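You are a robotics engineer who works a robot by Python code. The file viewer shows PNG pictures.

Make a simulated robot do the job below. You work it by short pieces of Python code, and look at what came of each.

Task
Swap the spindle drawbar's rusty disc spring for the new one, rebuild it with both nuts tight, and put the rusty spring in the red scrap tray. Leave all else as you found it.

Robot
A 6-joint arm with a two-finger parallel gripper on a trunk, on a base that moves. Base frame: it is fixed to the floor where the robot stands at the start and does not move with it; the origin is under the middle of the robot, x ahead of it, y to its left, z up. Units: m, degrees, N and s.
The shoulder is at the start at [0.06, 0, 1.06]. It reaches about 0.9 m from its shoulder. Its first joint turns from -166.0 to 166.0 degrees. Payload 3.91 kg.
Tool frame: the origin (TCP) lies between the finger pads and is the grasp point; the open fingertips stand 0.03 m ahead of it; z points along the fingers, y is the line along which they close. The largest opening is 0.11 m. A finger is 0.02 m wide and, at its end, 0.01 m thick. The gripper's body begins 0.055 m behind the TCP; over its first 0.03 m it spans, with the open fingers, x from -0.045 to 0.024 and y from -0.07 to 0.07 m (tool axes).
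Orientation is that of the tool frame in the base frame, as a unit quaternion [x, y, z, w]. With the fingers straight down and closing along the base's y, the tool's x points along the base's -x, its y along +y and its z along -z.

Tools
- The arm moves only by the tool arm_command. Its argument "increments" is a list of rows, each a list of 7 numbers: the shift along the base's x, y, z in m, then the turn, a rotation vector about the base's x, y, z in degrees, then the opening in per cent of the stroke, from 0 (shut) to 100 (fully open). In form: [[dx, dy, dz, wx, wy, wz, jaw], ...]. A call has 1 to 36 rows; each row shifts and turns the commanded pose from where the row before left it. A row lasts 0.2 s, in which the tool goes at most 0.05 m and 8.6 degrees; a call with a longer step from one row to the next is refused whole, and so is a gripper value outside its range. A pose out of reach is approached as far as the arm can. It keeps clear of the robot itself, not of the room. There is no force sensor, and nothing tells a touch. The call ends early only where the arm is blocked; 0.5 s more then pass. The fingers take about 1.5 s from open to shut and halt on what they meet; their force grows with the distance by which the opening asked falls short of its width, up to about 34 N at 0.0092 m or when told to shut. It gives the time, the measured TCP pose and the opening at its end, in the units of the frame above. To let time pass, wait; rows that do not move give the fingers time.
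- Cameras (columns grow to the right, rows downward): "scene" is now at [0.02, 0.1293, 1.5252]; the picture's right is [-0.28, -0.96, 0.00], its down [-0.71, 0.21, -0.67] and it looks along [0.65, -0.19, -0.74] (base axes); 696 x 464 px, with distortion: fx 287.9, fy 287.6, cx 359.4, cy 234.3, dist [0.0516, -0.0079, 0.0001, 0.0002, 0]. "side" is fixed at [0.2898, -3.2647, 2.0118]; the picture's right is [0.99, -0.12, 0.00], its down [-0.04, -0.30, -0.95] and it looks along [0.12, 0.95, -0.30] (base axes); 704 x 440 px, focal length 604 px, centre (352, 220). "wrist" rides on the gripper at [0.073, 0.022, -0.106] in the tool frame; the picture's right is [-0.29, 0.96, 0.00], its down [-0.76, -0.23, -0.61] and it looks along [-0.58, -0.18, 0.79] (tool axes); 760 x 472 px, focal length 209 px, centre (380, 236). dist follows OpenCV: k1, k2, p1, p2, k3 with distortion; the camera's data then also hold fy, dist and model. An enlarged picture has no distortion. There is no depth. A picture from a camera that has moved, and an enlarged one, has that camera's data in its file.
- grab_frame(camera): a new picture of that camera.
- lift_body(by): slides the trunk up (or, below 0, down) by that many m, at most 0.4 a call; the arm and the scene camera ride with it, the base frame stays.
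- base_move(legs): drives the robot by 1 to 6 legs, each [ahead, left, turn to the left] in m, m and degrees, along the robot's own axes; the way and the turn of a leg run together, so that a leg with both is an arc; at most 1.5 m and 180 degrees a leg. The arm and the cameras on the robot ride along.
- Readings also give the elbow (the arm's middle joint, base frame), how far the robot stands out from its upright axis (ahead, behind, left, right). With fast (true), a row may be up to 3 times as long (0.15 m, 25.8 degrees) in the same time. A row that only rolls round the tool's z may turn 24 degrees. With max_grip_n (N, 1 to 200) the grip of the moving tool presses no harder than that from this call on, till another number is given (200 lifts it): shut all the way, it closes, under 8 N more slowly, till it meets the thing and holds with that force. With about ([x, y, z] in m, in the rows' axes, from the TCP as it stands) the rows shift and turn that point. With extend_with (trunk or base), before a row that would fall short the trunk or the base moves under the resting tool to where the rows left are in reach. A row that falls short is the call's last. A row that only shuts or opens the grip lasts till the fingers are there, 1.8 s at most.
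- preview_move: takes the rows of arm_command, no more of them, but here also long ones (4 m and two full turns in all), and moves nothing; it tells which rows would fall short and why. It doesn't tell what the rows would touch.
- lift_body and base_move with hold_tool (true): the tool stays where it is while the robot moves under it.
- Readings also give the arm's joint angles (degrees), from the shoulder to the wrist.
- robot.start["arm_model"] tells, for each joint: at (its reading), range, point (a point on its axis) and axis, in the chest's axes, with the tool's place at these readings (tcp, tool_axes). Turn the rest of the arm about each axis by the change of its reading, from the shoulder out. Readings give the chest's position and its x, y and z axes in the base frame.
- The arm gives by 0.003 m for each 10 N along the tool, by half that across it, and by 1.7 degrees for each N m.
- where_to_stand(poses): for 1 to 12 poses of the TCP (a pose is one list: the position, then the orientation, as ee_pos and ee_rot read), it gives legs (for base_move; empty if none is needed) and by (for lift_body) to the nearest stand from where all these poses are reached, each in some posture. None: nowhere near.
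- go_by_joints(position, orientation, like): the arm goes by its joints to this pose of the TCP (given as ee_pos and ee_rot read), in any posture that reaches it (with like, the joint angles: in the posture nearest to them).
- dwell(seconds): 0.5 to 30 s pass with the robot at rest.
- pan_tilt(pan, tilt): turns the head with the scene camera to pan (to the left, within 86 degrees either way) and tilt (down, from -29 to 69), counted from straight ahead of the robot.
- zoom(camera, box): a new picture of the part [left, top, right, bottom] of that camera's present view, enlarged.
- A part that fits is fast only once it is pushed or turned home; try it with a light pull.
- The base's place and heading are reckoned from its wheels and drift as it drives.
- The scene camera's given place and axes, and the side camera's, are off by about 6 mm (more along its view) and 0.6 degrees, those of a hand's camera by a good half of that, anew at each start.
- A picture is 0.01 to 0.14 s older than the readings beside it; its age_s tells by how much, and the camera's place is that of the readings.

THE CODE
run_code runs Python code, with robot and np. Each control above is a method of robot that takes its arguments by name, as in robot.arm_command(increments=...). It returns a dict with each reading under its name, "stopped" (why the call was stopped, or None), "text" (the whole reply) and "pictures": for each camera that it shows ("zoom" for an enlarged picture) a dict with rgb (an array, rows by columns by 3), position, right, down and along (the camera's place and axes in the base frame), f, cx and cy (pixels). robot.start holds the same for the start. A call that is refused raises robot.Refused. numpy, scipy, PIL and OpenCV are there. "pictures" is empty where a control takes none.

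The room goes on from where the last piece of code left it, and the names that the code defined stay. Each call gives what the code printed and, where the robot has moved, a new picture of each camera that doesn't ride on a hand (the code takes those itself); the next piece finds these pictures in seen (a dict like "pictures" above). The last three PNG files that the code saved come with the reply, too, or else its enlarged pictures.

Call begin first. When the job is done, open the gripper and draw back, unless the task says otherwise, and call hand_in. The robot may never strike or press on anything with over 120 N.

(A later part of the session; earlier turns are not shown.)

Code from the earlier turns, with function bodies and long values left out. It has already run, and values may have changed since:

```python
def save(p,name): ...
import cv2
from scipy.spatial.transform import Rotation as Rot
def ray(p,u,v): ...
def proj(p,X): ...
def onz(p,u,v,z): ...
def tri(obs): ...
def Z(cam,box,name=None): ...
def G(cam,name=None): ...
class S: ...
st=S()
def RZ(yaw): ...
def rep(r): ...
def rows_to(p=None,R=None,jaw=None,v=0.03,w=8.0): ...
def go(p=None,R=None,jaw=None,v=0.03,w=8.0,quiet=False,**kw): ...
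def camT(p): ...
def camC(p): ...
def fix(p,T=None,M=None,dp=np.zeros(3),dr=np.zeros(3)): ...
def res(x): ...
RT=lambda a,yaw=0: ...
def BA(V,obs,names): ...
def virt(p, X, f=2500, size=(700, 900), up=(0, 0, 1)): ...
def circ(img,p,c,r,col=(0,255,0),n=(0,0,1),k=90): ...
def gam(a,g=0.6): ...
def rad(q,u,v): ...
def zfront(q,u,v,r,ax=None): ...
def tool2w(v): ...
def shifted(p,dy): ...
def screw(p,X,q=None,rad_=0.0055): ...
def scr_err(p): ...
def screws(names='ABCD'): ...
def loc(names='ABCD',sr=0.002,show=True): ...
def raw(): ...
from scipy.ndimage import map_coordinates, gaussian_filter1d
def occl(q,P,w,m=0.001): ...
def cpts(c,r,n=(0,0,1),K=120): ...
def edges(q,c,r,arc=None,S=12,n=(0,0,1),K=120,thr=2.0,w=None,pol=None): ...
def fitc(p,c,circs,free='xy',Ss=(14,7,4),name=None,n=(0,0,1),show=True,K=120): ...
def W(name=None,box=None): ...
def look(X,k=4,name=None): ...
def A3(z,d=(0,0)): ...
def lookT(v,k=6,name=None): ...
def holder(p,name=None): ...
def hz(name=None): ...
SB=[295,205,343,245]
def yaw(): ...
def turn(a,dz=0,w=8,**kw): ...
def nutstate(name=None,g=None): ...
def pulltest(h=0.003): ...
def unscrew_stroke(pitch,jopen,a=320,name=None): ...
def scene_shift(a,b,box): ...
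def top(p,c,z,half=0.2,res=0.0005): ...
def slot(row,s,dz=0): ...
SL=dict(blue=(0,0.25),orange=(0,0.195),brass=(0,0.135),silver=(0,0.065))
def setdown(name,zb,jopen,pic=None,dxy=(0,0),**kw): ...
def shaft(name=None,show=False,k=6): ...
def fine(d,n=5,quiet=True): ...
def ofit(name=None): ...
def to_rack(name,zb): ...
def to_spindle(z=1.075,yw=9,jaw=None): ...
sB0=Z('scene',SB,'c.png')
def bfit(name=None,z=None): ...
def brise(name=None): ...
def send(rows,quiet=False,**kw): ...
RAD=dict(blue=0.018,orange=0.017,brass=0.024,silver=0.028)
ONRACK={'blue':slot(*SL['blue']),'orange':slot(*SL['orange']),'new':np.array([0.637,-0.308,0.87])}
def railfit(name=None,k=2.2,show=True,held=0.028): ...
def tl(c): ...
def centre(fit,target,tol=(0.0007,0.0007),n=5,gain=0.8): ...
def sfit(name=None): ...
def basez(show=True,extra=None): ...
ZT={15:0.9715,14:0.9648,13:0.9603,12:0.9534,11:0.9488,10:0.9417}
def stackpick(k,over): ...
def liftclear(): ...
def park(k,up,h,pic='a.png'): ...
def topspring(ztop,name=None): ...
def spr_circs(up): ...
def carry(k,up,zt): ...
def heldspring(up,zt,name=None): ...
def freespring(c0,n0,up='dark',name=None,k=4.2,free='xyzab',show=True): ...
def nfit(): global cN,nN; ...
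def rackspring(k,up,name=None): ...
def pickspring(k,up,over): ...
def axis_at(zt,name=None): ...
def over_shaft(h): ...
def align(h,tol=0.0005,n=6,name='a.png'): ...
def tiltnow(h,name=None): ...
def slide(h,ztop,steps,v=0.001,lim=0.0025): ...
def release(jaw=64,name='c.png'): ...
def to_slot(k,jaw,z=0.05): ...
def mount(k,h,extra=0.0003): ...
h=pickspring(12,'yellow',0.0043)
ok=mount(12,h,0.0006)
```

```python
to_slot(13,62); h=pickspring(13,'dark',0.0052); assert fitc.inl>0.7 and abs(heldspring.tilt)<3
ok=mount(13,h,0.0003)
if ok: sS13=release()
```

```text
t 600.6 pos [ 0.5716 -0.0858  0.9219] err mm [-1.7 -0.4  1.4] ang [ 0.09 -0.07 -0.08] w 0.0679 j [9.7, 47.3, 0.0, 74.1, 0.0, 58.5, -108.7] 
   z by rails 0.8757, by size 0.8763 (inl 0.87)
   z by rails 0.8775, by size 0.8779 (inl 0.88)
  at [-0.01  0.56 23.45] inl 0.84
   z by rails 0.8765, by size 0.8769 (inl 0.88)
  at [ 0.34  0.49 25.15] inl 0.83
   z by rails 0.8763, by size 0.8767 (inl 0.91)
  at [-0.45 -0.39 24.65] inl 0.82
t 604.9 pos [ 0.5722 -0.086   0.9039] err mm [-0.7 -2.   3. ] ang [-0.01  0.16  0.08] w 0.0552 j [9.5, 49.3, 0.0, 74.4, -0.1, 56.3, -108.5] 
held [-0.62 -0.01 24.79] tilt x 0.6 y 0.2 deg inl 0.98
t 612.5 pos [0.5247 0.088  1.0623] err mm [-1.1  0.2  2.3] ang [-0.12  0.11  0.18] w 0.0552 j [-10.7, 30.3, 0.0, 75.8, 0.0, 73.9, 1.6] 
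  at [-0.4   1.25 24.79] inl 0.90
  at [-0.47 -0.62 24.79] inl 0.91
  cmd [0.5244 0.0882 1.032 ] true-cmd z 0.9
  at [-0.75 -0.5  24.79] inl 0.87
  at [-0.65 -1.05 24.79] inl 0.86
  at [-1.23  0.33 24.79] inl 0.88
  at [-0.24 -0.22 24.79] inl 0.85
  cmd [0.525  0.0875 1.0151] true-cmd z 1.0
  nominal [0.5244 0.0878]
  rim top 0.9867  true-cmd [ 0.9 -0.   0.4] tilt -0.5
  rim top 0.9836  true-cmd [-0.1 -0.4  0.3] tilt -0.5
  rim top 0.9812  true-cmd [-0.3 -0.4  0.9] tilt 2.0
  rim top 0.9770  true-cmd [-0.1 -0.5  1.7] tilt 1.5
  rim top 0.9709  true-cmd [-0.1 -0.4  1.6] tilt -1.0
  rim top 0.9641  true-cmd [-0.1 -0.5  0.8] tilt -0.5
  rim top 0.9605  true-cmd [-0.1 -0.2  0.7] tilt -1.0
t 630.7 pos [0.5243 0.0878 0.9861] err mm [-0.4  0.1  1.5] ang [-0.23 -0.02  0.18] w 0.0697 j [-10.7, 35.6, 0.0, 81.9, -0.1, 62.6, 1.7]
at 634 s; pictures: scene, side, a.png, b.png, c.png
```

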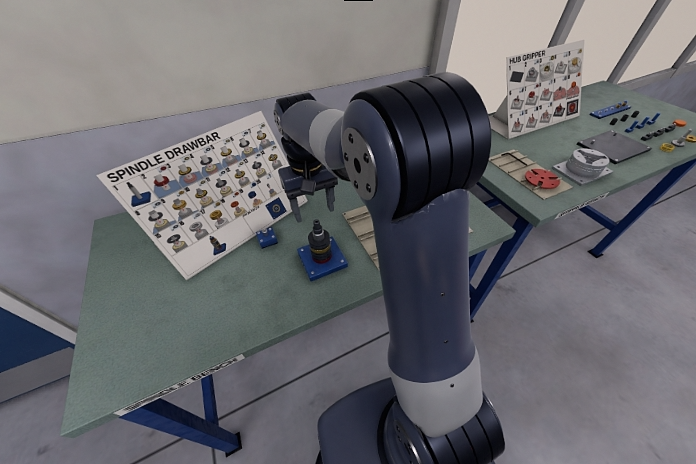

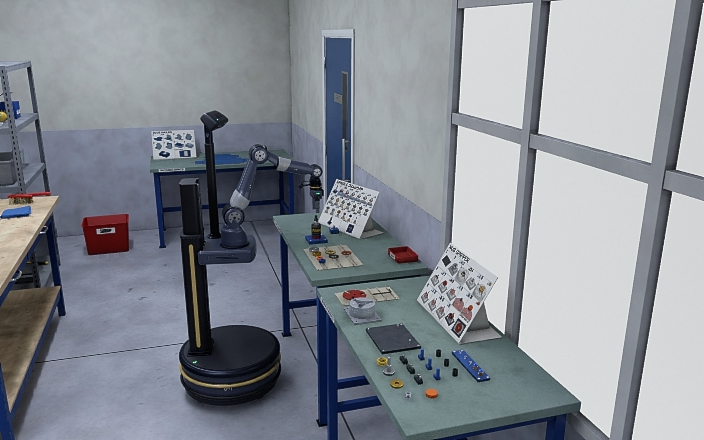

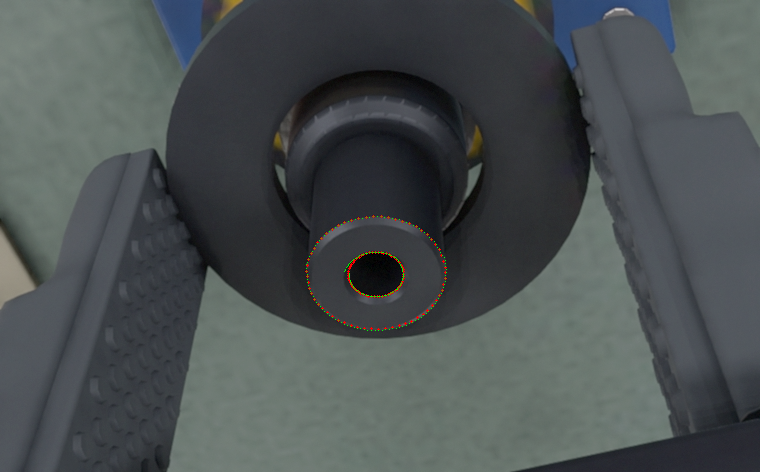

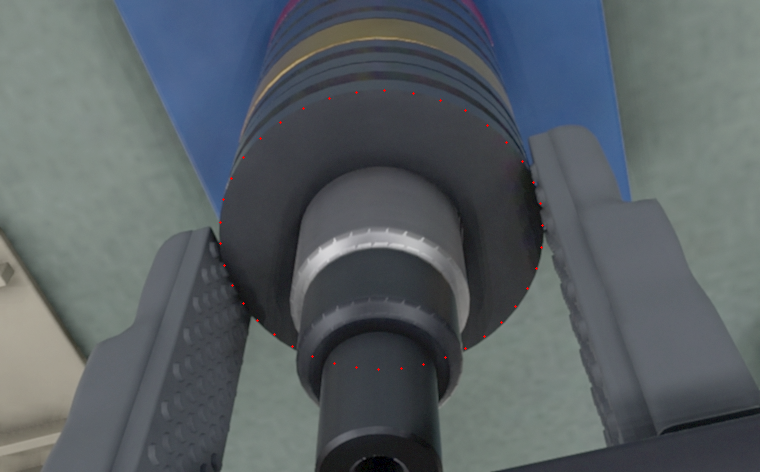

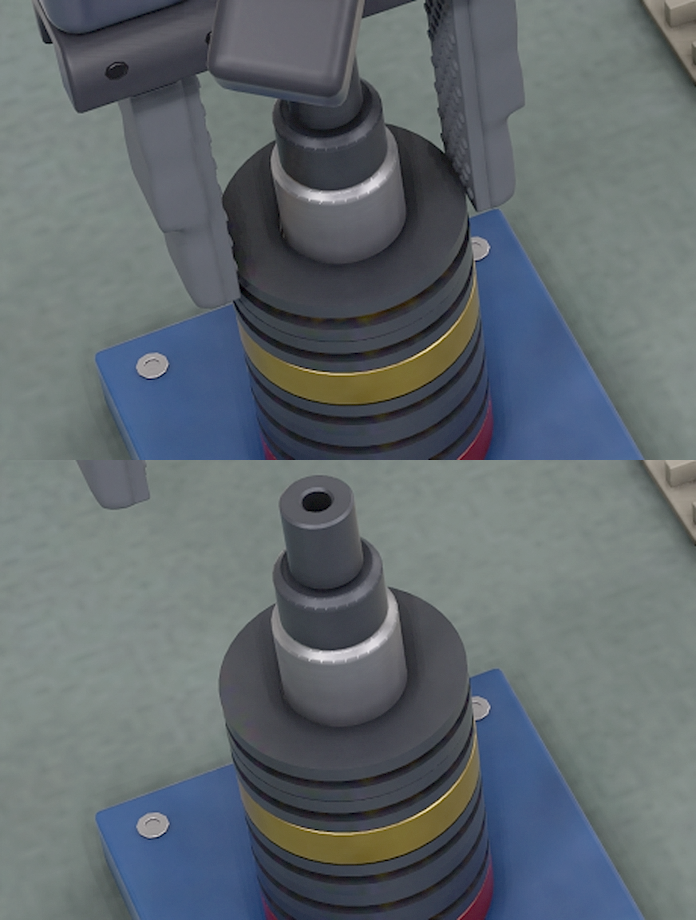

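```python
to_slot(14,62); h=pickspring(14,'yellow',0.0043); assert fitc.inl>0.65 and abs(heldspring.tilt)<3
ok=mount(14,h,0.0006)
if ok: sS14=release()
import os
for f in ('a.png','b.png'): os.remove(f)
```

```text
t 640.1 pos [ 0.5823 -0.1568  0.9219] err mm [-2.  -2.3  1.4] ang [ 0.16  0.01 -0.08] w 0.0682 j [16.7, 50.8, 0.0, 67.6, 0.1, 61.6, -115.7] 
   z by rails 0.8753, by size 0.8750 (inl 0.80)
   z by rails 0.8751, by size 0.8749 (inl 0.71)
  at [ 0.34 -0.17 26.4 ] inl 0.87
   z by rails 0.8747, by size 0.8745 (inl 0.73)
  at [ 0.66 -0.1  25.8 ] inl 0.87
   z by rails 0.8749, by size 0.8745 (inl 0.70)
  at [-0.48  1.21 25.1 ] inl 0.88
   z by rails 0.8743, by size 0.8741 (inl 0.73)
  at [ 1.   -0.54 25.7 ] inl 0.87
   z by rails 0.8747, by size 0.8745 (inl 0.72)
  at [ 0.04 -0.06 24.9 ] inl 0.90
t 646.6 pos [ 0.583  -0.1561  0.9018] err mm [-1.5 -1.6  2.2] ang [ 0.07  0.09 -0.08] w 0.0549 j [16.6, 52.7, 0.0, 67.9, 0.0, 59.5, -115.5] 
held [ 0.52  0.04 24.49] tilt x -0.8 y -0.3 deg inl 0.79
t 655.0 pos [0.5256 0.0875 1.0606] err mm [-0.2 -0.3  0.6] ang [0.1  0.24 0.18] w 0.0549 j [-10.5, 30.4, 0.0, 75.7, 0.1, 74.0, 1.3] 
  at [ 0.22  0.02 24.49] inl 0.86
  cmd [0.5258 0.0875 1.032 ] true-cmd z 1.0
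  at [ 0.29  0.76 24.49] inl 0.82
  at [ 0.3   0.7  24.49] inl 0.80
  at [ 0.71 -0.72 24.49] inl 0.85
  at [ 0.23  0.49 24.49] inl 0.85
  at [ 0.29 -0.37 24.49] inl 0.85
  cmd [0.5261 0.0883 1.0148] true-cmd z 0.8
  nominal [0.5255 0.0879]
  rim top 0.9875  true-cmd [ 0.5 -0.9  1.2] tilt 0.5
  rim top 0.9849  true-cmd [-0.3 -1.   1.6] tilt 0.5
  rim top 0.9811  true-cmd [-0.5 -0.6  0.8] tilt -0.5
  rim top 0.9767  true-cmd [-0.5 -0.5  1.3] tilt -2.0
  rim top 0.9702  true-cmd [-0.5 -0.6  0.9] tilt -2.0
  rim top 0.9657  true-cmd [-0.5 -0.6  1.2] tilt -1.5
t 671.4 pos [0.5231 0.0865 0.9908] err mm [-2.7 -1.6  1.8] ang [-0.11 -0.01  0.18] w 0.0697 j [-10.5, 35.2, 0.0, 81.7, 0.0, 63.1, 1.3]
at 674 s; pictures: scene, side, c.png
```

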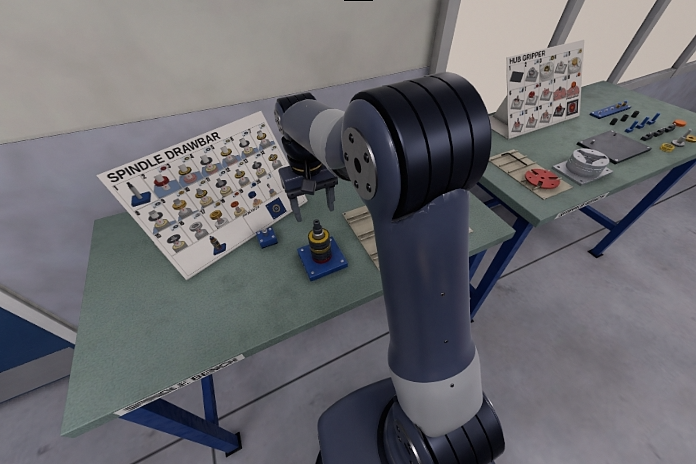

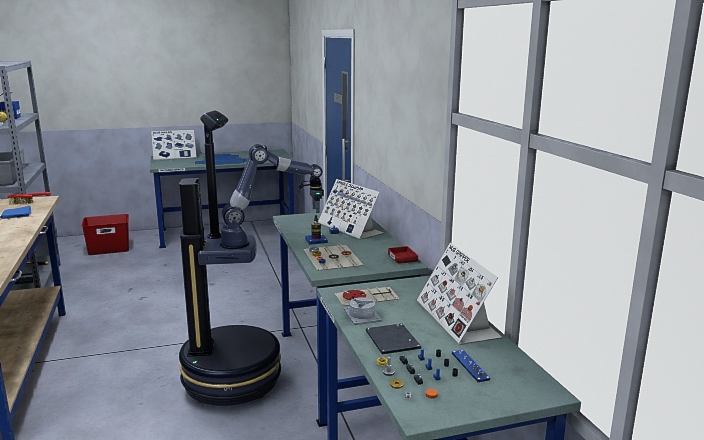

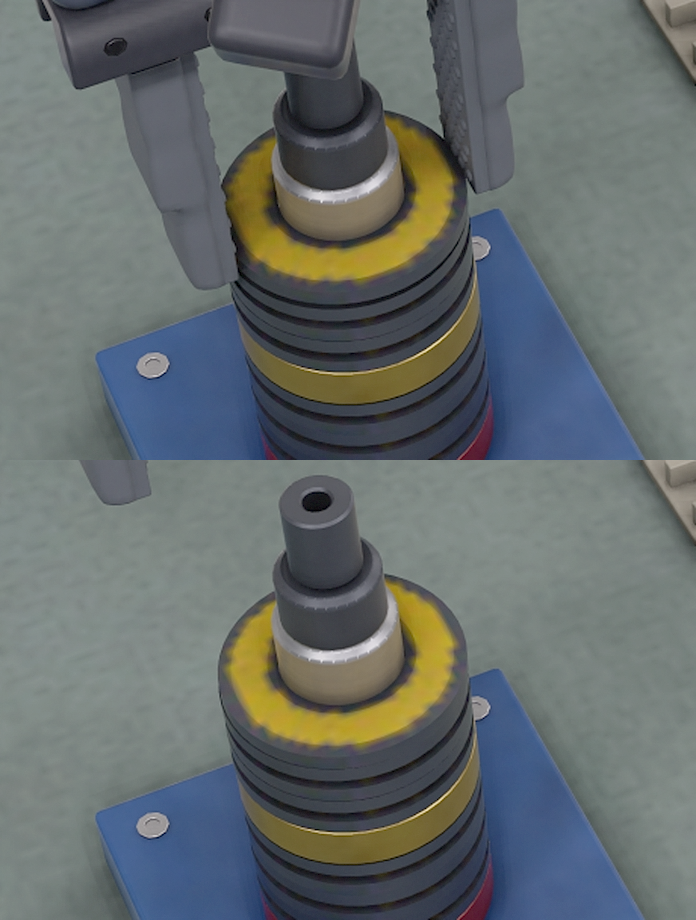

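```python
to_slot(15,62); h=pickspring(15,'dark',0.0052); assert fitc.inl>0.7 and abs(heldspring.tilt)<3
ok=mount(15,h,0.0003)
assert ok
sS15=release()
os.remove('b.png')
to_slot('silver',63,0.055)
SILV=[(-0.0007,0.028,(100,180)),(-0.0115,0.028,(0,60)),(-0.0007,0.028,(0,60)),(0,0.01437,(0,80))]
PC={'silver':(SILV,0.012),'brass':([(0,0.0239,(0,180)),(0,0.0122,(0,100))],0.014),'orange':([(0,0.0171,(100,180)),(0,0.0085,(0,180)),(-0.007,0.0171,(0,70))],0.007),'blue':([(0,0.01785,(0,180)),(0,0.00825,(0,180))],0.014)}
def rackpart(k,name=None):
    cc,H_=PC[k]; dn,z=railfit(show=False,held=RAD[k]); zt=z+H_
    c0=rackspring.c.get(k,slot(*SL[k])).copy(); c0[2]=zt
    p=look(c0,4.2)
    c=fitc(p,c0,cc,'xy',show=False,Ss=(20,10,6,4),name=name); inl=fitc.inl
    c2=fitc(p,c,cc,'xyz',show=False,Ss=(5,3)); print('   z by rails %.4f, by size %.4f (inl %.2f)'%(zt,c2[2],fitc.inl)); fitc.inl=inl
    rackspring.c[k]=c; return c
c=rackpart('silver','a.png')
```

```text
t 680.9 pos [ 0.5956 -0.225   0.922 ] err mm [ 0.4 -1.4  1.5] ang [ 0.06  0.25 -0.24] w 0.0680 j [22.8, 55.6, 0.0, 58.0, 0.0, 66.5, -121.6] 
   z by rails 0.8763, by size 0.8764 (inl 0.87)
   z by rails 0.8770, by size 0.8772 (inl 0.91)
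  at [ 0.5  -0.18 24.45] inl 0.84
t 683.3 pos [ 0.5947 -0.2238  0.9036] err mm [-0.2  0.3  2.1] ang [-0.07 -0.09 -0.24] w 0.0550 j [22.8, 57.0, 0.0, 59.1, 0.0, 63.7, -121.6] 
held [ 0.54 -0.02 24.98] tilt x 0.4 y 0.1 deg inl 0.99
t 692.1 pos [0.5243 0.088  1.0622] err mm [-1.5  0.2  2.2] ang [0.22 0.13 0.06] w 0.0550 j [-10.5, 30.2, 0.0, 75.9, 0.2, 73.8, 1.3] 
  at [-0.42  0.47 24.98] inl 0.91
  cmd [0.5258 0.0876 1.032 ] true-cmd z 0.8
  at [ 0.06  0.21 24.98] inl 0.94
  at [-0.12  0.47 24.98] inl 0.86
  at [ 0.8  -0.09 24.98] inl 0.91
  cmd [0.5265 0.0882 1.0153] true-cmd z 0.5
  nominal [0.5255 0.088 ]
  rim top 0.9868  true-cmd [-0.4 -0.7  0.5] tilt 1.5
  rim top 0.9843  true-cmd [-0.4  0.1  0.9] tilt -0.5
  rim top 0.9809  true-cmd [-0.3 -0.4  0.6] tilt 0.0
  rim top 0.9766  true-cmd [-0.4 -0.2  1.3] tilt -0.5
  rim top 0.9714  true-cmd [-0.4 -0.4  0.9] tilt -1.0
t 704.9 pos [0.5252 0.0865 0.9971] err mm [-0.8 -1.6  1.6] ang [0.11 0.01 0.06] w 0.0701 j [-10.5, 34.8, 0.0, 81.0, 0.2, 64.2, 1.3] 
t 713.3 pos [ 0.497  -0.113   0.9279] err mm [ 0.3 -0.3  2.4] ang [-0.26  0.22 -0.08] w 0.0701 j [14.5, 38.7, 0.0, 89.1, -0.3, 52.4, -113.2] 
   z by rails 0.8822, by size 0.8823 (inl 0.91)
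at 713 s; pictures: scene, side, c.png, a.png
```

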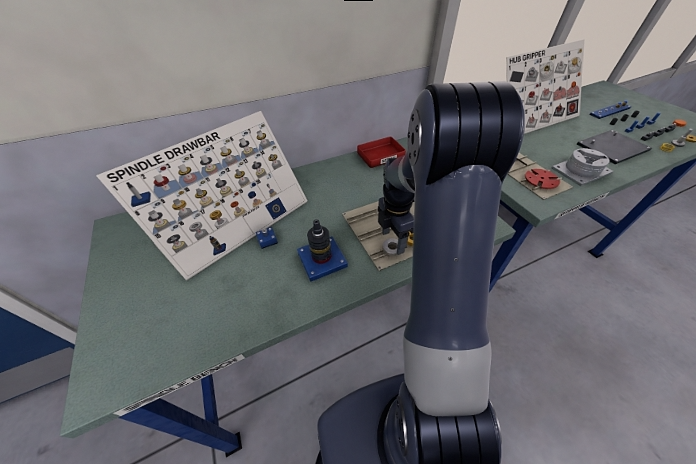

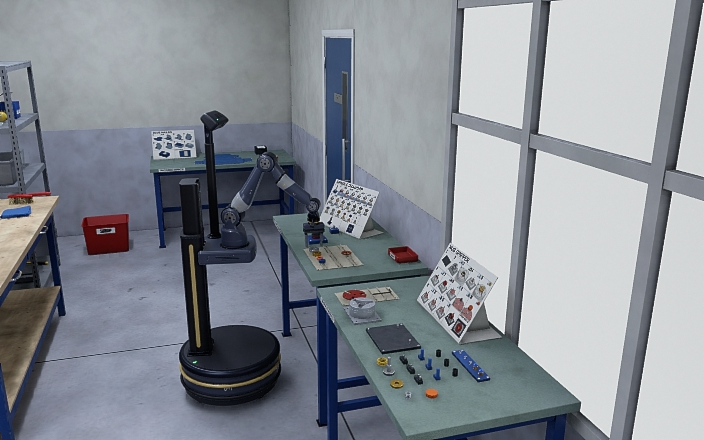

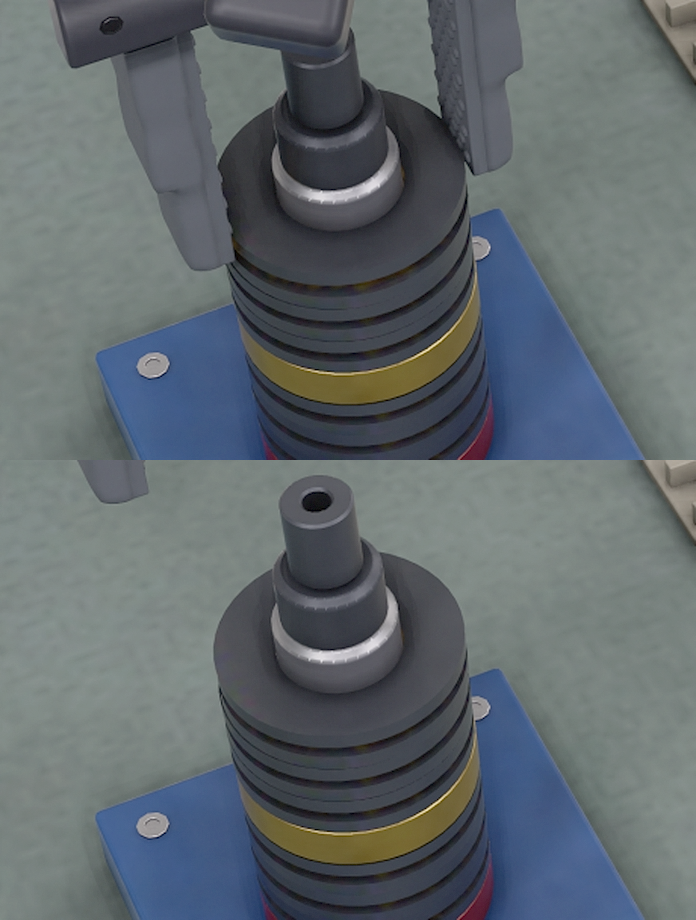

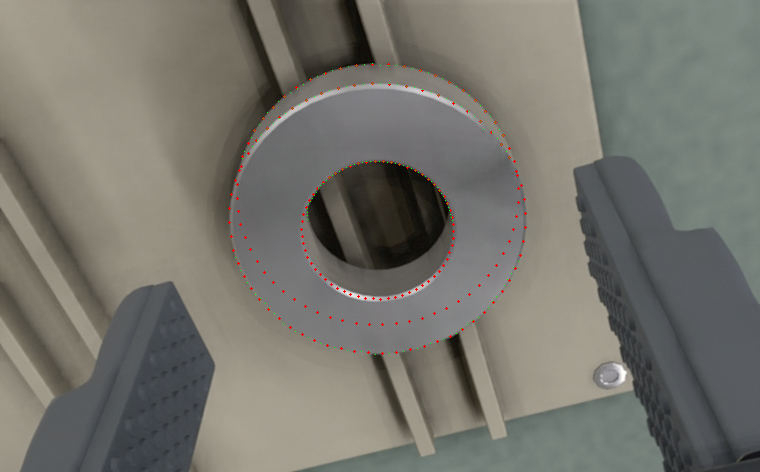

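```python
def heldpart(k,zt,name=None):
    p=lookT([0,0,0.024],4.2 if k in('silver','brass') else 5.5); c=fitc(p,tool2w([0,0,zt]),PC[k][0],'xyz',name=name,show=False,Ss=(12,7,4,3)); print('held',tl(c),'inl %.2f'%fitc.inl,'w',st.last['width']); return tl(c)/1000
def pickpart(k,zt):
    c=rackpart(k); go([c[0],c[1],c[2]+zt+0.001],v=0.004,quiet=True)
    centre(lambda:rackpart(k),[0,0,zt],(0.0006,0.0008),n=7)
    go(jaw=0); go(st.p+[0,0,0.01],v=0.002,quiet=True); go(st.p+[0,0,0.04],v=0.01,quiet=True); ONRACK.pop(k,None)
    return heldpart(k,zt,'a.png')
def slide2(h,ztop,steps,v=0.001,lim=0.0025):
    zt=ztop+h[2]; i=0; dz=0.0007
    while True:
        step=steps[min(i,len(steps)-1)]; i+=1
        rest=st.p[2]+dz-zt
        if rest<0.0004: return True
        go(st.p-[0,0,min(step,rest)],v=v,quiet=True); d=basez(show=False); dz=d[2]
        print('  top %.4f  true-cmd'%(st.p[2]+dz-h[2]),np.round(d[:3]*1000,1))
        if dz>lim: print('  HALT'); return False
h=pickpart('silver',0.0200); assert fitc.inl>0.7
over_shaft(h)
go([st.p[0],st.p[1],1.034],v=0.003,quiet=True); align(h,0.0012,3,None)
go([st.p[0],st.p[1],0.9965+h[2]],v=0.002,quiet=True); align(h,name='b.png')
nom=(np.array([0.5252,0.0879,0])-st.R.apply([h[0],h[1],0]))[:2]; xy=0.5*(st.p[:2]+nom); go([xy[0],xy[1],st.p[2]],quiet=True)
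ok=slide2(h,0.9832,[0.004,0.003,0.003,0.003])
if ok: sS16=release()
```

```text
z by rails 0.8824, by size 0.8822 (inl 0.90)
   z by rails 0.8838, by size 0.8834 (inl 0.87)
  at [-1.17 -1.82 19.6 ] inl 0.83
   z by rails 0.8832, by size 0.8829 (inl 0.88)
  at [ 0.01  0.24 20.2 ] inl 0.86
t 716.8 pos [ 0.4974 -0.1141  0.905 ] err mm [-1.  -2.   1.6] ang [ 0.16  0.01 -0.08] w 0.0550 j [14.6, 41.2, 0.0, 89.8, 0.1, 49.0, -113.7] 
held [-0.19 -0.05 21.02] inl 0.94 w 0.055
t 724.4 pos [0.5258 0.0873 1.0608] err mm [ 0.  -0.5  0.8] ang [0.1  0.24 0.29] w 0.0550 j [-10.5, 30.5, 0.0, 75.7, 0.1, 74.0, 1.2] 
  at [-0.35 -0.04 21.02] inl 0.90
  cmd [0.5251 0.0875 1.034 ] true-cmd z 1.4
  at [-0.93  0.81 21.02] inl 0.91
  at [ 0.07 -0.67 21.02] inl 0.90
  at [ 0.13 -0.31 21.02] inl 0.90
  cmd [0.5254 0.0877 1.0175] true-cmd z 0.8
  top 0.9932  true-cmd [0.2 0.5 0.7]
  top 0.9903  true-cmd [-0.7  0.3  0.8]
  top 0.9880  true-cmd [-0.7 -0.   1.5]
  top 0.9846  true-cmd [-0.4 -0.3  1.1]
  top 0.9830  true-cmd [-0.3 -0.   0.9]
t 735.9 pos [0.5232 0.087  1.0056] err mm [-2.  -0.8  2.5] ang [-0.01  0.11 -0.17] w 0.0699 j [-10.5, 34.2, 0.0, 80.4, 0.0, 65.6, 1.7]
at 738 s; pictures: scene, side, a.png, b.png, c.png
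```

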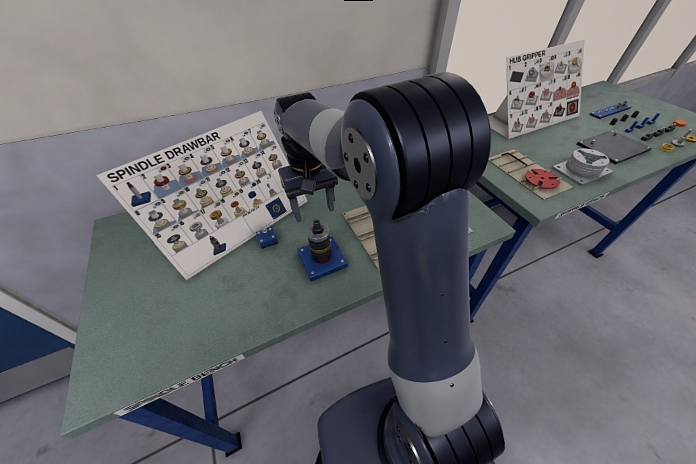

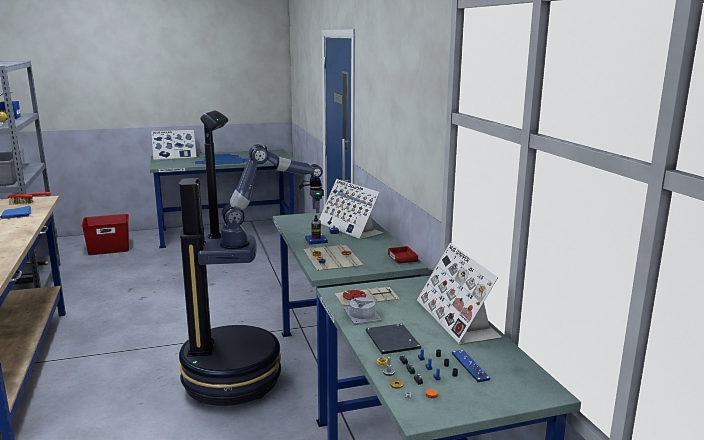

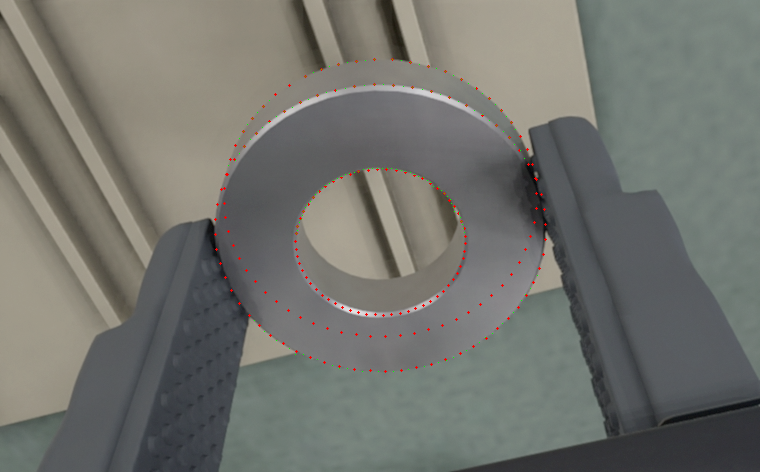

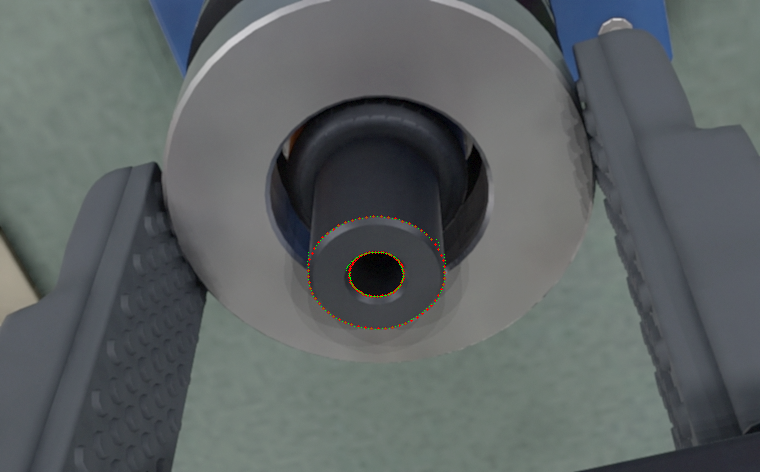

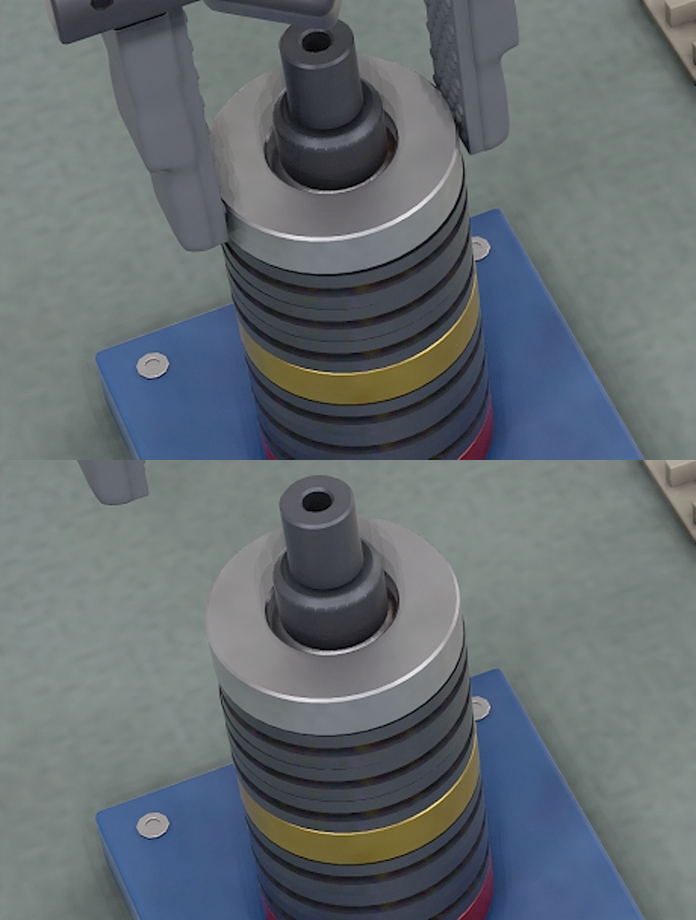

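```python
s=Z('scene',SB); print('silver vs start',scene_shift(sB0,s,(260,385,400,440)),'shaft',scene_shift(sB0,s,(280,160,360,225)))
to_slot('brass',56,0.055); h=pickpart('brass',0.0180); assert fitc.inl>0.6
over_shaft(h)
go([st.p[0],st.p[1],1.040],v=0.003,quiet=True); align(h,0.001,3,None)
go([st.p[0],st.p[1],1.011+h[2]],v=0.002,quiet=True); align(h,0.0004,name='b.png')
ok=slide2(h,1.0020,[0.003,0.002,0.002,0.0015],lim=0.002); brise('c.png')
```

```text
silver vs start (np.float32(-0.7194214), np.float32(-0.38674927), 0.9757182002067566) shaft (np.float32(-0.24914551), np.float32(-0.12521362), 0.9162647724151611)
t 744.2 pos [ 0.5076 -0.1847  0.9261] err mm [ 0.  -2.9  0.6] ang [ 0.09 -0.07 -0.24] w 0.0621 j [22.5, 42.4, 0.0, 82.3, 0.1, 55.1, -121.3] 
   z by rails 0.8850, by size 0.8834 (inl 0.78)
   z by rails 0.8846, by size 0.8833 (inl 0.78)
  at [-0.01 -0.22 19.4 ] inl 0.57
   z by rails 0.8842, by size 0.8831 (inl 0.77)
  at [ 0.18 -0.04 18.7 ] inl 0.61
t 748.0 pos [ 0.5062 -0.1834  0.9042] err mm [-1.6 -2.5  1.3] ang [ 0.09 -0.07  0.24] w 0.0473 j [22.4, 44.7, 0.0, 83.1, 0.1, 52.2, -121.6] 
held [ 0.23 -0.11 18.82] inl 0.78 w 0.0473
t 755.6 pos [0.5253 0.0873 1.0597] err mm [-0.5 -0.5 -0.3] ang [-0.01  0.11  0.06] w 0.0473 j [-10.5, 30.2, 0.0, 76.2, 0.1, 73.6, 1.4] 
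  at [-0.49  0.66 18.82] inl 0.82
  at [ 0.84 -0.16 18.82] inl 0.70
  cmd [0.5259 0.0882 1.04  ] true-cmd z 1.1
  at [ 0.45  0.05 18.82] inl 0.92
  cmd [0.5259 0.0882 1.0298] true-cmd z 1.8
  top 1.0092  true-cmd [-0.5 -0.5  1.3]
  top 1.0075  true-cmd [-0.4 -0.2  1.5]
  top 1.0046  true-cmd [-0.6 -0.5  0.6]
  top 1.0035  true-cmd [-0.3 -0.7  1.1]
  top 1.0025  true-cmd [-0.8 -0.8  1.5]
  top 1.0024  true-cmd [-0.8 -0.8  1.9]
  top 1.0025  true-cmd [-0.8 -0.8  2.4]
  HALT
brass rise 5.80 mm (match 0.87), ref -0.50
at 765 s; pictures: scene, side, a.png, b.png, c.png
```

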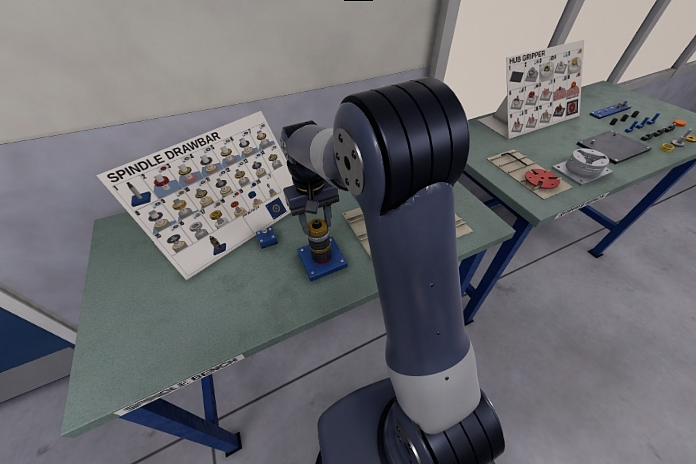

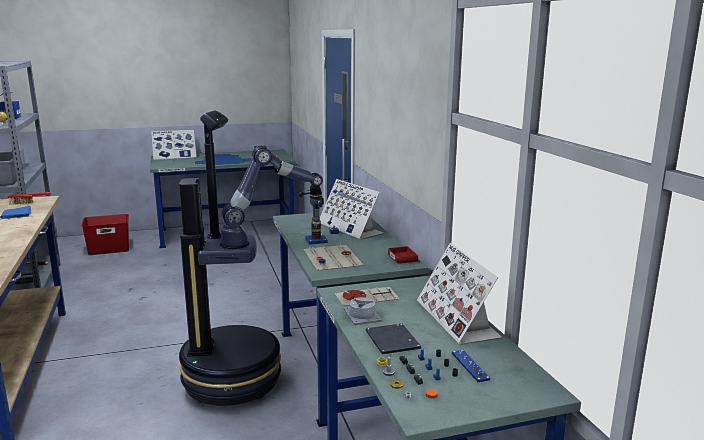

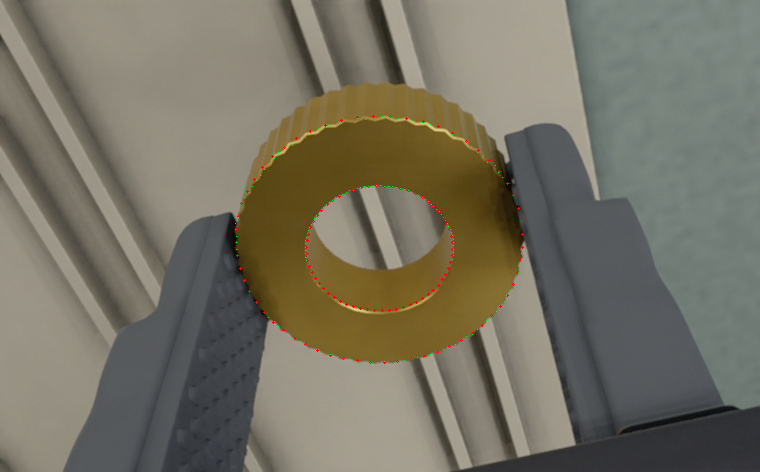

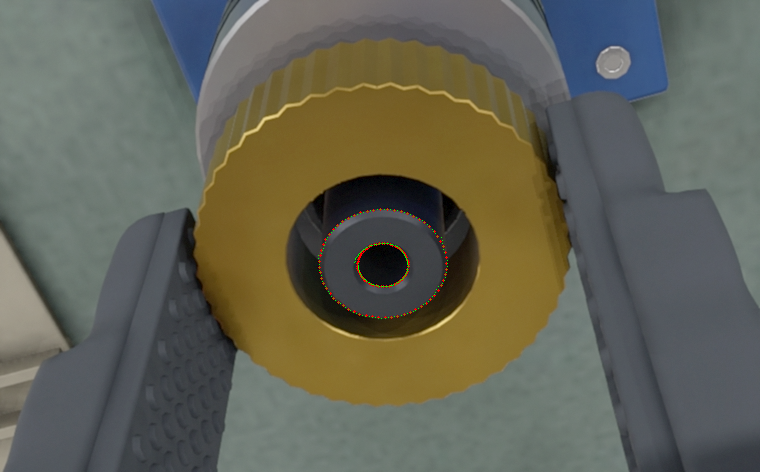

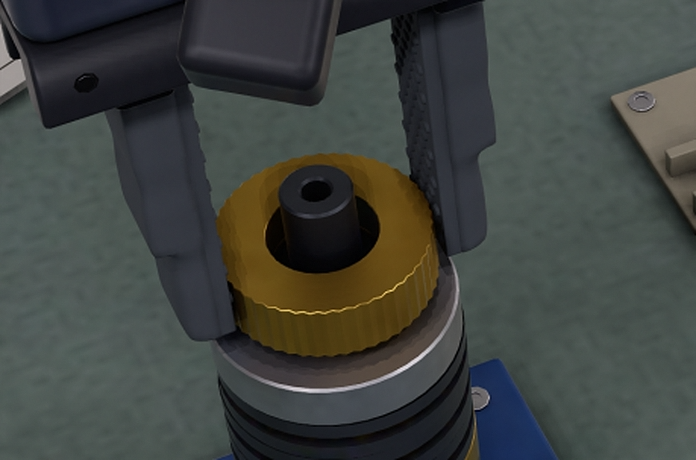

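```python
go([0.5257,0.0880,st.p[2]],quiet=True)
turn(-159,-0.0007,w=6); tb=159; print(yaw()); d=basez(); print('top %.4f'%(st.p[2]+d[2]-h[2]))
go(jaw=56,quiet=True); fine([0,0,0.001]); turn(320,w=16,quiet=True); brise('a.png'); bfit.zt=0.0185; bfit()
go(jaw=0,quiet=True); turn(-320,-0.0014,w=8); tb+=320
go(jaw=56,quiet=True); turn(320,w=16,quiet=True); print(tb); brise('b.png'); bfit()
```

```text
t 771.3 pos [0.524  0.0872 1.0216] err mm [-1.7 -0.8  3.4] ang [0.16 0.28 0.02] w 0.0473 j [-10.5, 32.9, 0.0, 79.4, 0.1, 67.9, 160.5] 
-150.00503956212683
['C', 'D'] true-cmd mm [-1.28  0.21  0.64] sd [0.42 0.42 0.37] cost 1.0
top 1.0000
brass rise 5.18 mm (match 0.94), ref -0.19
brass top in tool [-1.02  0.1  17.88] inl 0.74 cmd z 1.0192 read 1.0209
t 787.3 pos [0.5241 0.0883 1.0193] err mm [-1.6  0.3  1.5] ang [ 0.06 -0.22 -0.09] w 0.0466 j [-10.5, 32.9, 0.0, 79.8, -0.1, 67.2, 160.8] 
479
brass rise 3.82 mm (match 0.87), ref -0.28
brass top in tool [-0.03  0.32 18.84] inl 0.79 cmd z 1.0178 read 1.0197
at 792 s; pictures: scene, side, a.png, b.png
```

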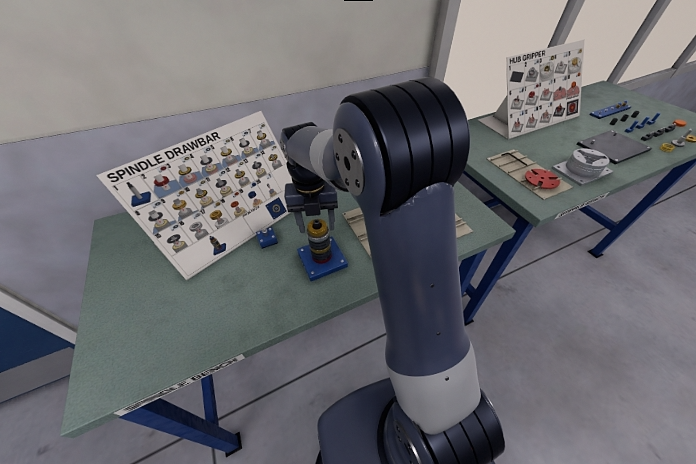

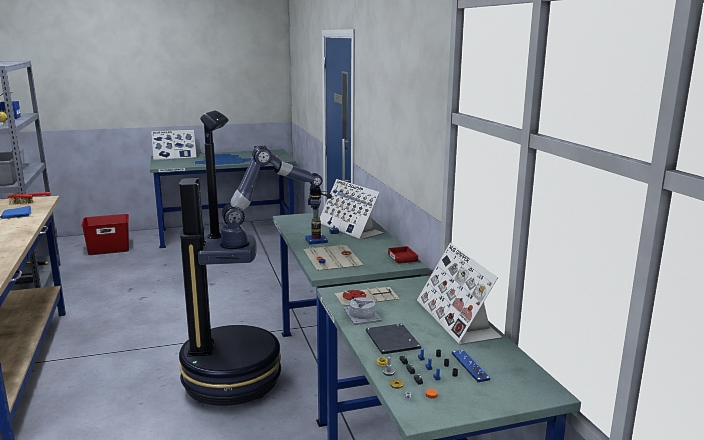

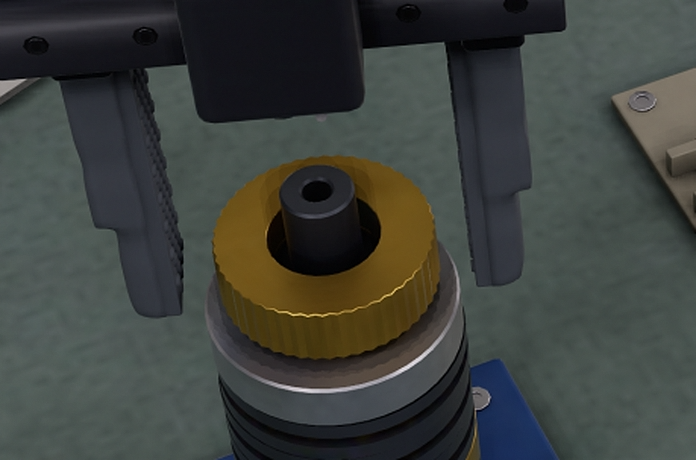

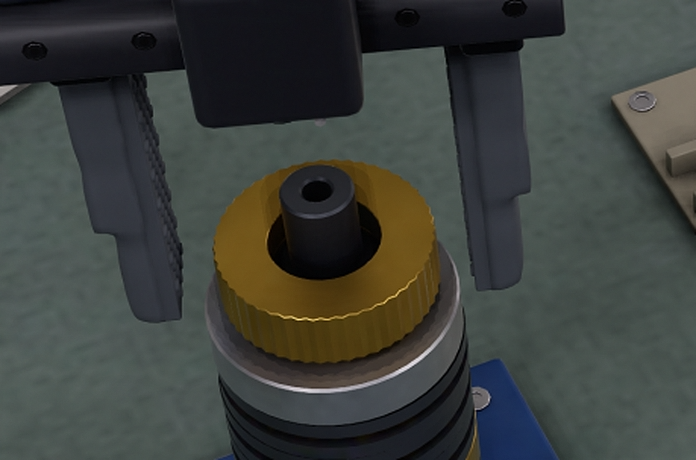

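```python
for k in range(2):
    go(jaw=0,quiet=True); turn(-320,-0.0013,w=8); tb+=320
    go(jaw=56,quiet=True); turn(320,w=16,quiet=True); print(tb); brise('a.png'); bfit()
```

```text
t 802.1 pos [0.5252 0.0871 1.0202] err mm [-0.5 -0.9  3.7] ang [ 0.25 -0.05 -0.23] w 0.0475 j [-10.4, 33.0, 0.0, 79.7, 0.2, 67.2, 160.6] 
799
brass rise 2.53 mm (match 0.91), ref -0.29
brass top in tool [-0.6  -0.46 18.09] inl 0.75 cmd z 1.0165 read 1.0185
t 816.8 pos [0.5257 0.0867 1.0165] err mm [ 0.  -1.3  1.3] ang [ 0.03 -0.11  0.13] w 0.0471 j [-10.5, 33.1, 0.0, 80.0, 0.0, 66.7, 160.4] 
1119
brass rise 1.24 mm (match 0.96), ref -0.24
brass top in tool [-1.37  0.13 18.58] inl 0.76 cmd z 1.0152 read 1.0175
at 822 s; pictures: scene, side, a.png
```

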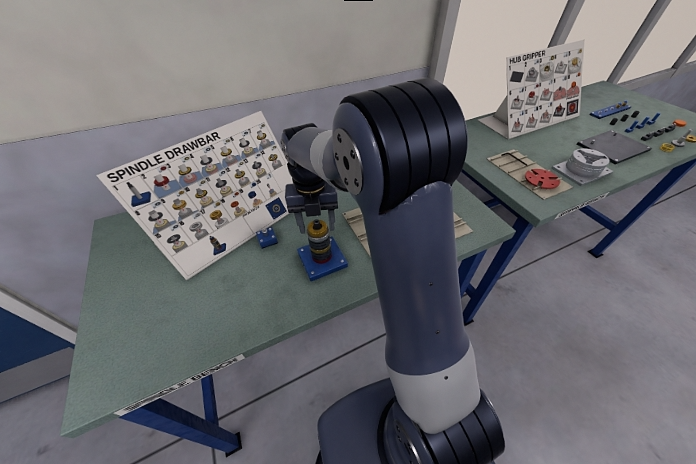

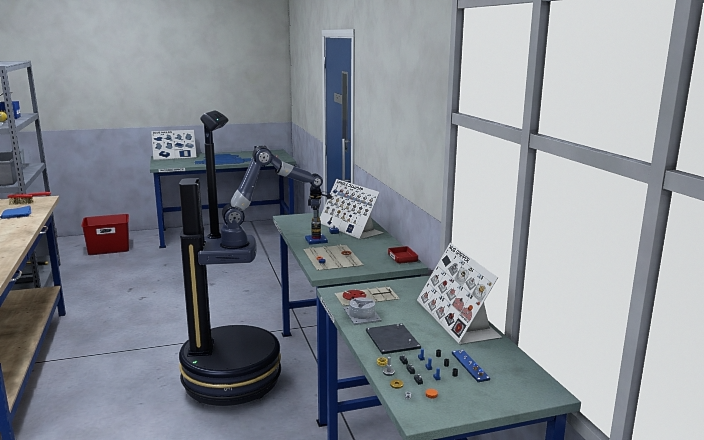

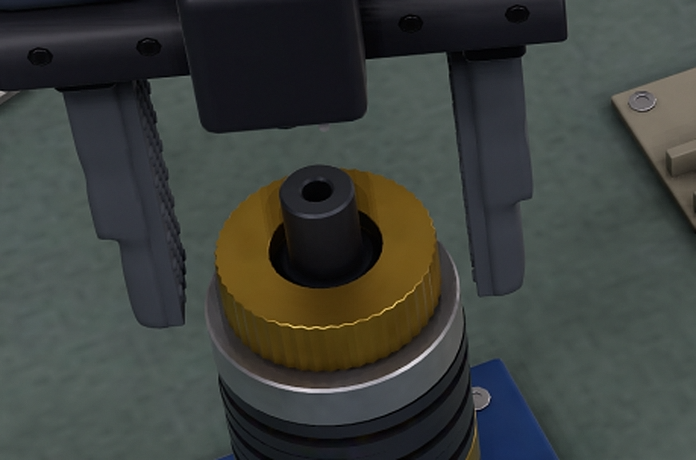

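```python
go(jaw=0,quiet=True); turn(-200,-0.0008,w=8); tb+=200
go(jaw=56,quiet=True); turn(160,w=16,quiet=True); go(jaw=0,quiet=True); print(yaw())
def knurl(k,c_t,N=None,name=None):
    r_=PC[k][0][0][1]; p=lookT([0,0,0.02],4.6 if k=='brass' else 6,name); q=fix(p)
    th=np.radians(np.arange(150,245,0.25)); g=cv2.GaussianBlur(p['rgb'].astype(np.float32),(0,0),0.8)
    rr=np.linspace(-0.0008,0.0008,9); col=0
    for d in rr:
        P=np.array([tool2w([c_t[0]+(r_+d)*np.cos(t),c_t[1]+(r_+d)*np.sin(t),c_t[2]]) for t in th]); uv=proj(q,P)
        col=col+np.stack([map_coordinates(g[...,j],[uv[:,1],uv[:,0]],order=1) for j in range(3)],1)
    sig=(col[:,0]-col[:,2])/col.sum(1); sig=sig-gaussian_filter1d(sig,30); sig*=np.hanning(len(sig))
    if N is None:
        Ns=np.arange(25,70); N=Ns[np.argmax([abs((sig*np.exp(-1j*n*th)).sum()) for n in Ns])]
    z=(sig*np.exp(-1j*N*th)).sum(); return N,np.degrees(np.angle(z))/N,abs(z)
def lag(): return (Rot.from_quat(st.last['ee_rot'])*st.R.inv()).as_rotvec(degrees=True)[2]
bfit(); ct=tl(bfit())/1000; kn=knurl('brass',ct); print(kn); NB=kn[0]
turn(-60,-0.0003,w=5,quiet=True); tb+=60; print(tb,'lag %.2f'%lag(),knurl('brass',ct,NB))
ph0=knurl('brass',ct,NB)[1]
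for i in range(24):
    turn(-4,0,w=2,quiet=True); tb+=4; kn=knurl('brass',ct,NB,'a.png'); per=360/NB; sl=(kn[1]-ph0+per/2)%per-per/2
    print(tb,'lag %.2f slip %.2f amp %.1f w %.4f'%(lag(),sl,kn[2],st.last['width']))
    if lag()>1.0 or abs(sl)>1.5: break
brise('b.png')
```

```text
t 828.4 pos [0.524  0.0868 1.0163] err mm [-1.7 -1.2  1.9] ang [ 0.25  0.05 -0.26] w 0.0470 j [-10.5, 33.1, 0.0, 80.0, 0.2, 66.9, 40.6] 
129.99496043787298
brass top in tool [-0.74 -0.02 18.39] inl 0.84 cmd z 1.0144 read 1.0158
brass top in tool [-0.72 -0.02 18.38] inl 0.83 cmd z 1.0144 read 1.0158
(np.int64(49), np.float64(-2.130891443077381), np.float64(2.9340679172399478))
1379 lag -0.10 (np.int64(49), np.float64(-2.102777179951674), np.float64(3.834505557196474))
1383 lag 0.08 slip 0.00 amp 4.0 w 0.0469
1387 lag 0.01 slip 0.05 amp 3.7 w 0.0469
1391 lag 0.06 slip -0.04 amp 3.8 w 0.0469
1395 lag 0.26 slip -0.00 amp 3.7 w 0.0469
1399 lag 0.16 slip -0.06 amp 3.9 w 0.0469
1403 lag -0.09 slip -0.01 amp 3.9 w 0.0469
1407 lag 0.20 slip -0.05 amp 3.8 w 0.0469
1411 lag 0.18 slip -0.02 amp 3.9 w 0.0469
1415 lag -0.03 slip 0.04 amp 3.9 w 0.0469
1419 lag 0.02 slip -0.00 amp 3.9 w 0.0469
1423 lag 0.24 slip -0.01 amp 3.9 w 0.0469
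1427 lag 0.49 slip 0.01 amp 3.7 w 0.0469
1431 lag 0.31 slip 0.05 amp 4.1 w 0.0469
1435 lag 0.60 slip 0.14 amp 3.8 w 0.0469
1439 lag 0.67 slip 0.13 amp 3.9 w 0.0469
1443 lag 1.34 slip 1.50 amp 1.7 w 0.0471
brass rise -0.10 mm (match 0.90), ref -0.70
at 847 s; pictures: scene, side, a.png, b.png
```

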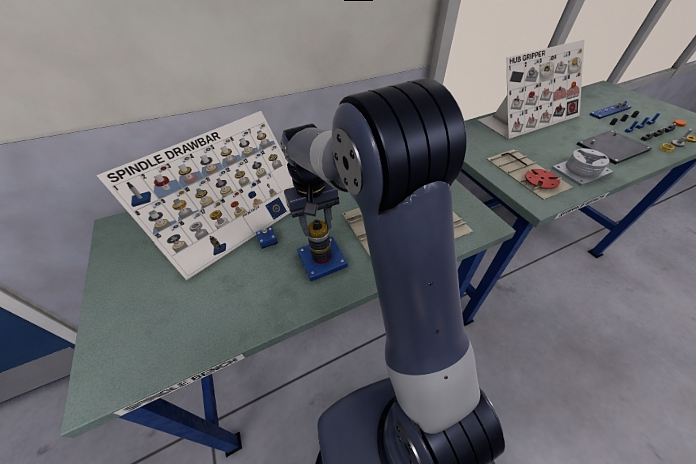

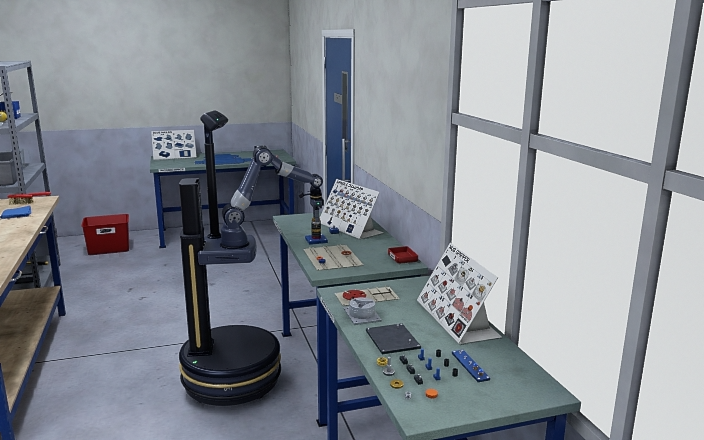

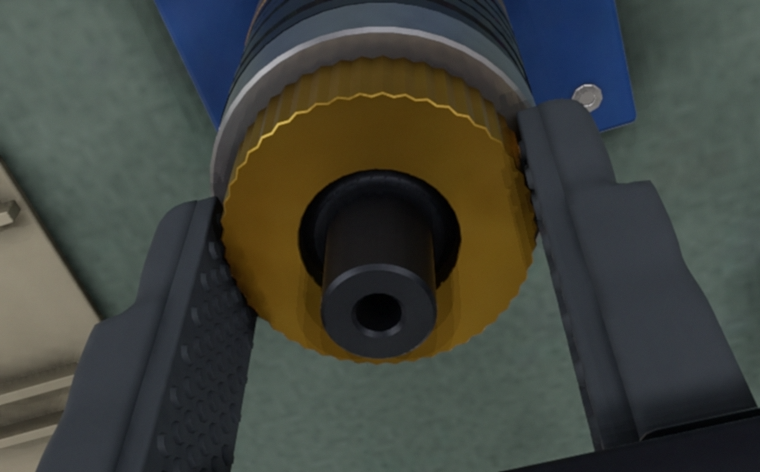

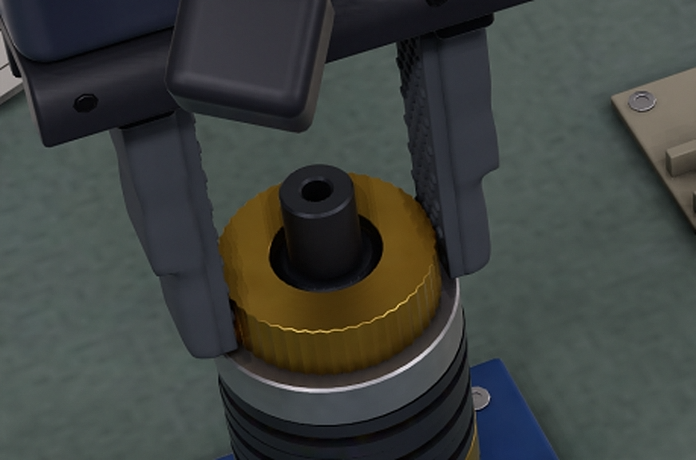

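```python
s0=Z('scene',SB)
for i in range(4):
    turn(-2,0,w=1,quiet=True); tb+=2; kn=knurl('brass',tl(bfit())/1000,NB); sl=(kn[1]-ph0)%per
    s=Z('scene',SB); print(tb,'lag %.2f slip %.2f amp %.1f w %.4f'%(lag(),sl,kn[2],st.last['width']),'knurl shift in scene px',np.round(scene_shift(s0,s,(270,315,385,365))[:2],2), np.round(scene_shift(s0,s,(280,160,360,225))[:2],2))
go(jaw=56); go(A3(1.07),RZ(9),v=0.008); s=Z('scene',SB); print(scene_shift(sB0,s,(270,315,385,365))); brise()
save(np.vstack([gam(sB0['rgb']),gam(s['rgb'])]),'a.png')
```

```text
brass top in tool [ 0.74 -0.13 18.72] inl 0.84 cmd z 1.0141 read 1.0158
1445 lag 0.93 slip 4.87 amp 4.0 w 0.0467 knurl shift in scene px [0.77 0.13] [0.74 0.12]
brass top in tool [ 0.53 -0.13 18.71] inl 0.83 cmd z 1.0141 read 1.0159
1447 lag 1.10 slip 6.77 amp 3.9 w 0.0472 knurl shift in scene px [-1.06  1.05] [-1.09  0.89]
brass top in tool [ 0.7  -0.1  18.68] inl 0.86 cmd z 1.0141 read 1.0158
1449 lag 0.46 slip 1.80 amp 4.0 w 0.0471 knurl shift in scene px [-0.98  0.81] [-1.05  0.75]
brass top in tool [ 0.08 -0.06 18.67] inl 0.87 cmd z 1.0141 read 1.0158
1451 lag 0.86 slip 3.36 amp 3.8 w 0.0473 knurl shift in scene px [0.78 0.31] [0.65 0.24]
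t 850.2 pos [0.5254 0.0867 1.0171] err mm [-0.3 -1.3  3. ] ang [-0.23  0.12 -0.17] w 0.0624 j [-10.6, 33.2, 0.0, 79.8, -0.1, 67.1, 12.8] 
t 852.1 pos [0.5264 0.0872 1.0727] err mm [ 0.6 -0.6  2.7] ang [-0.01  0.11  0.18] w 0.0624 j [-10.5, 30.0, 0.0, 74.4, 0.1, 75.7, 1.3] 
(np.float32(2.6252136), np.float32(-0.19259644), 0.7927759289741516)
brass rise -0.06 mm (match 0.91), ref -0.34
at 852 s; pictures: scene, side, a.png
```

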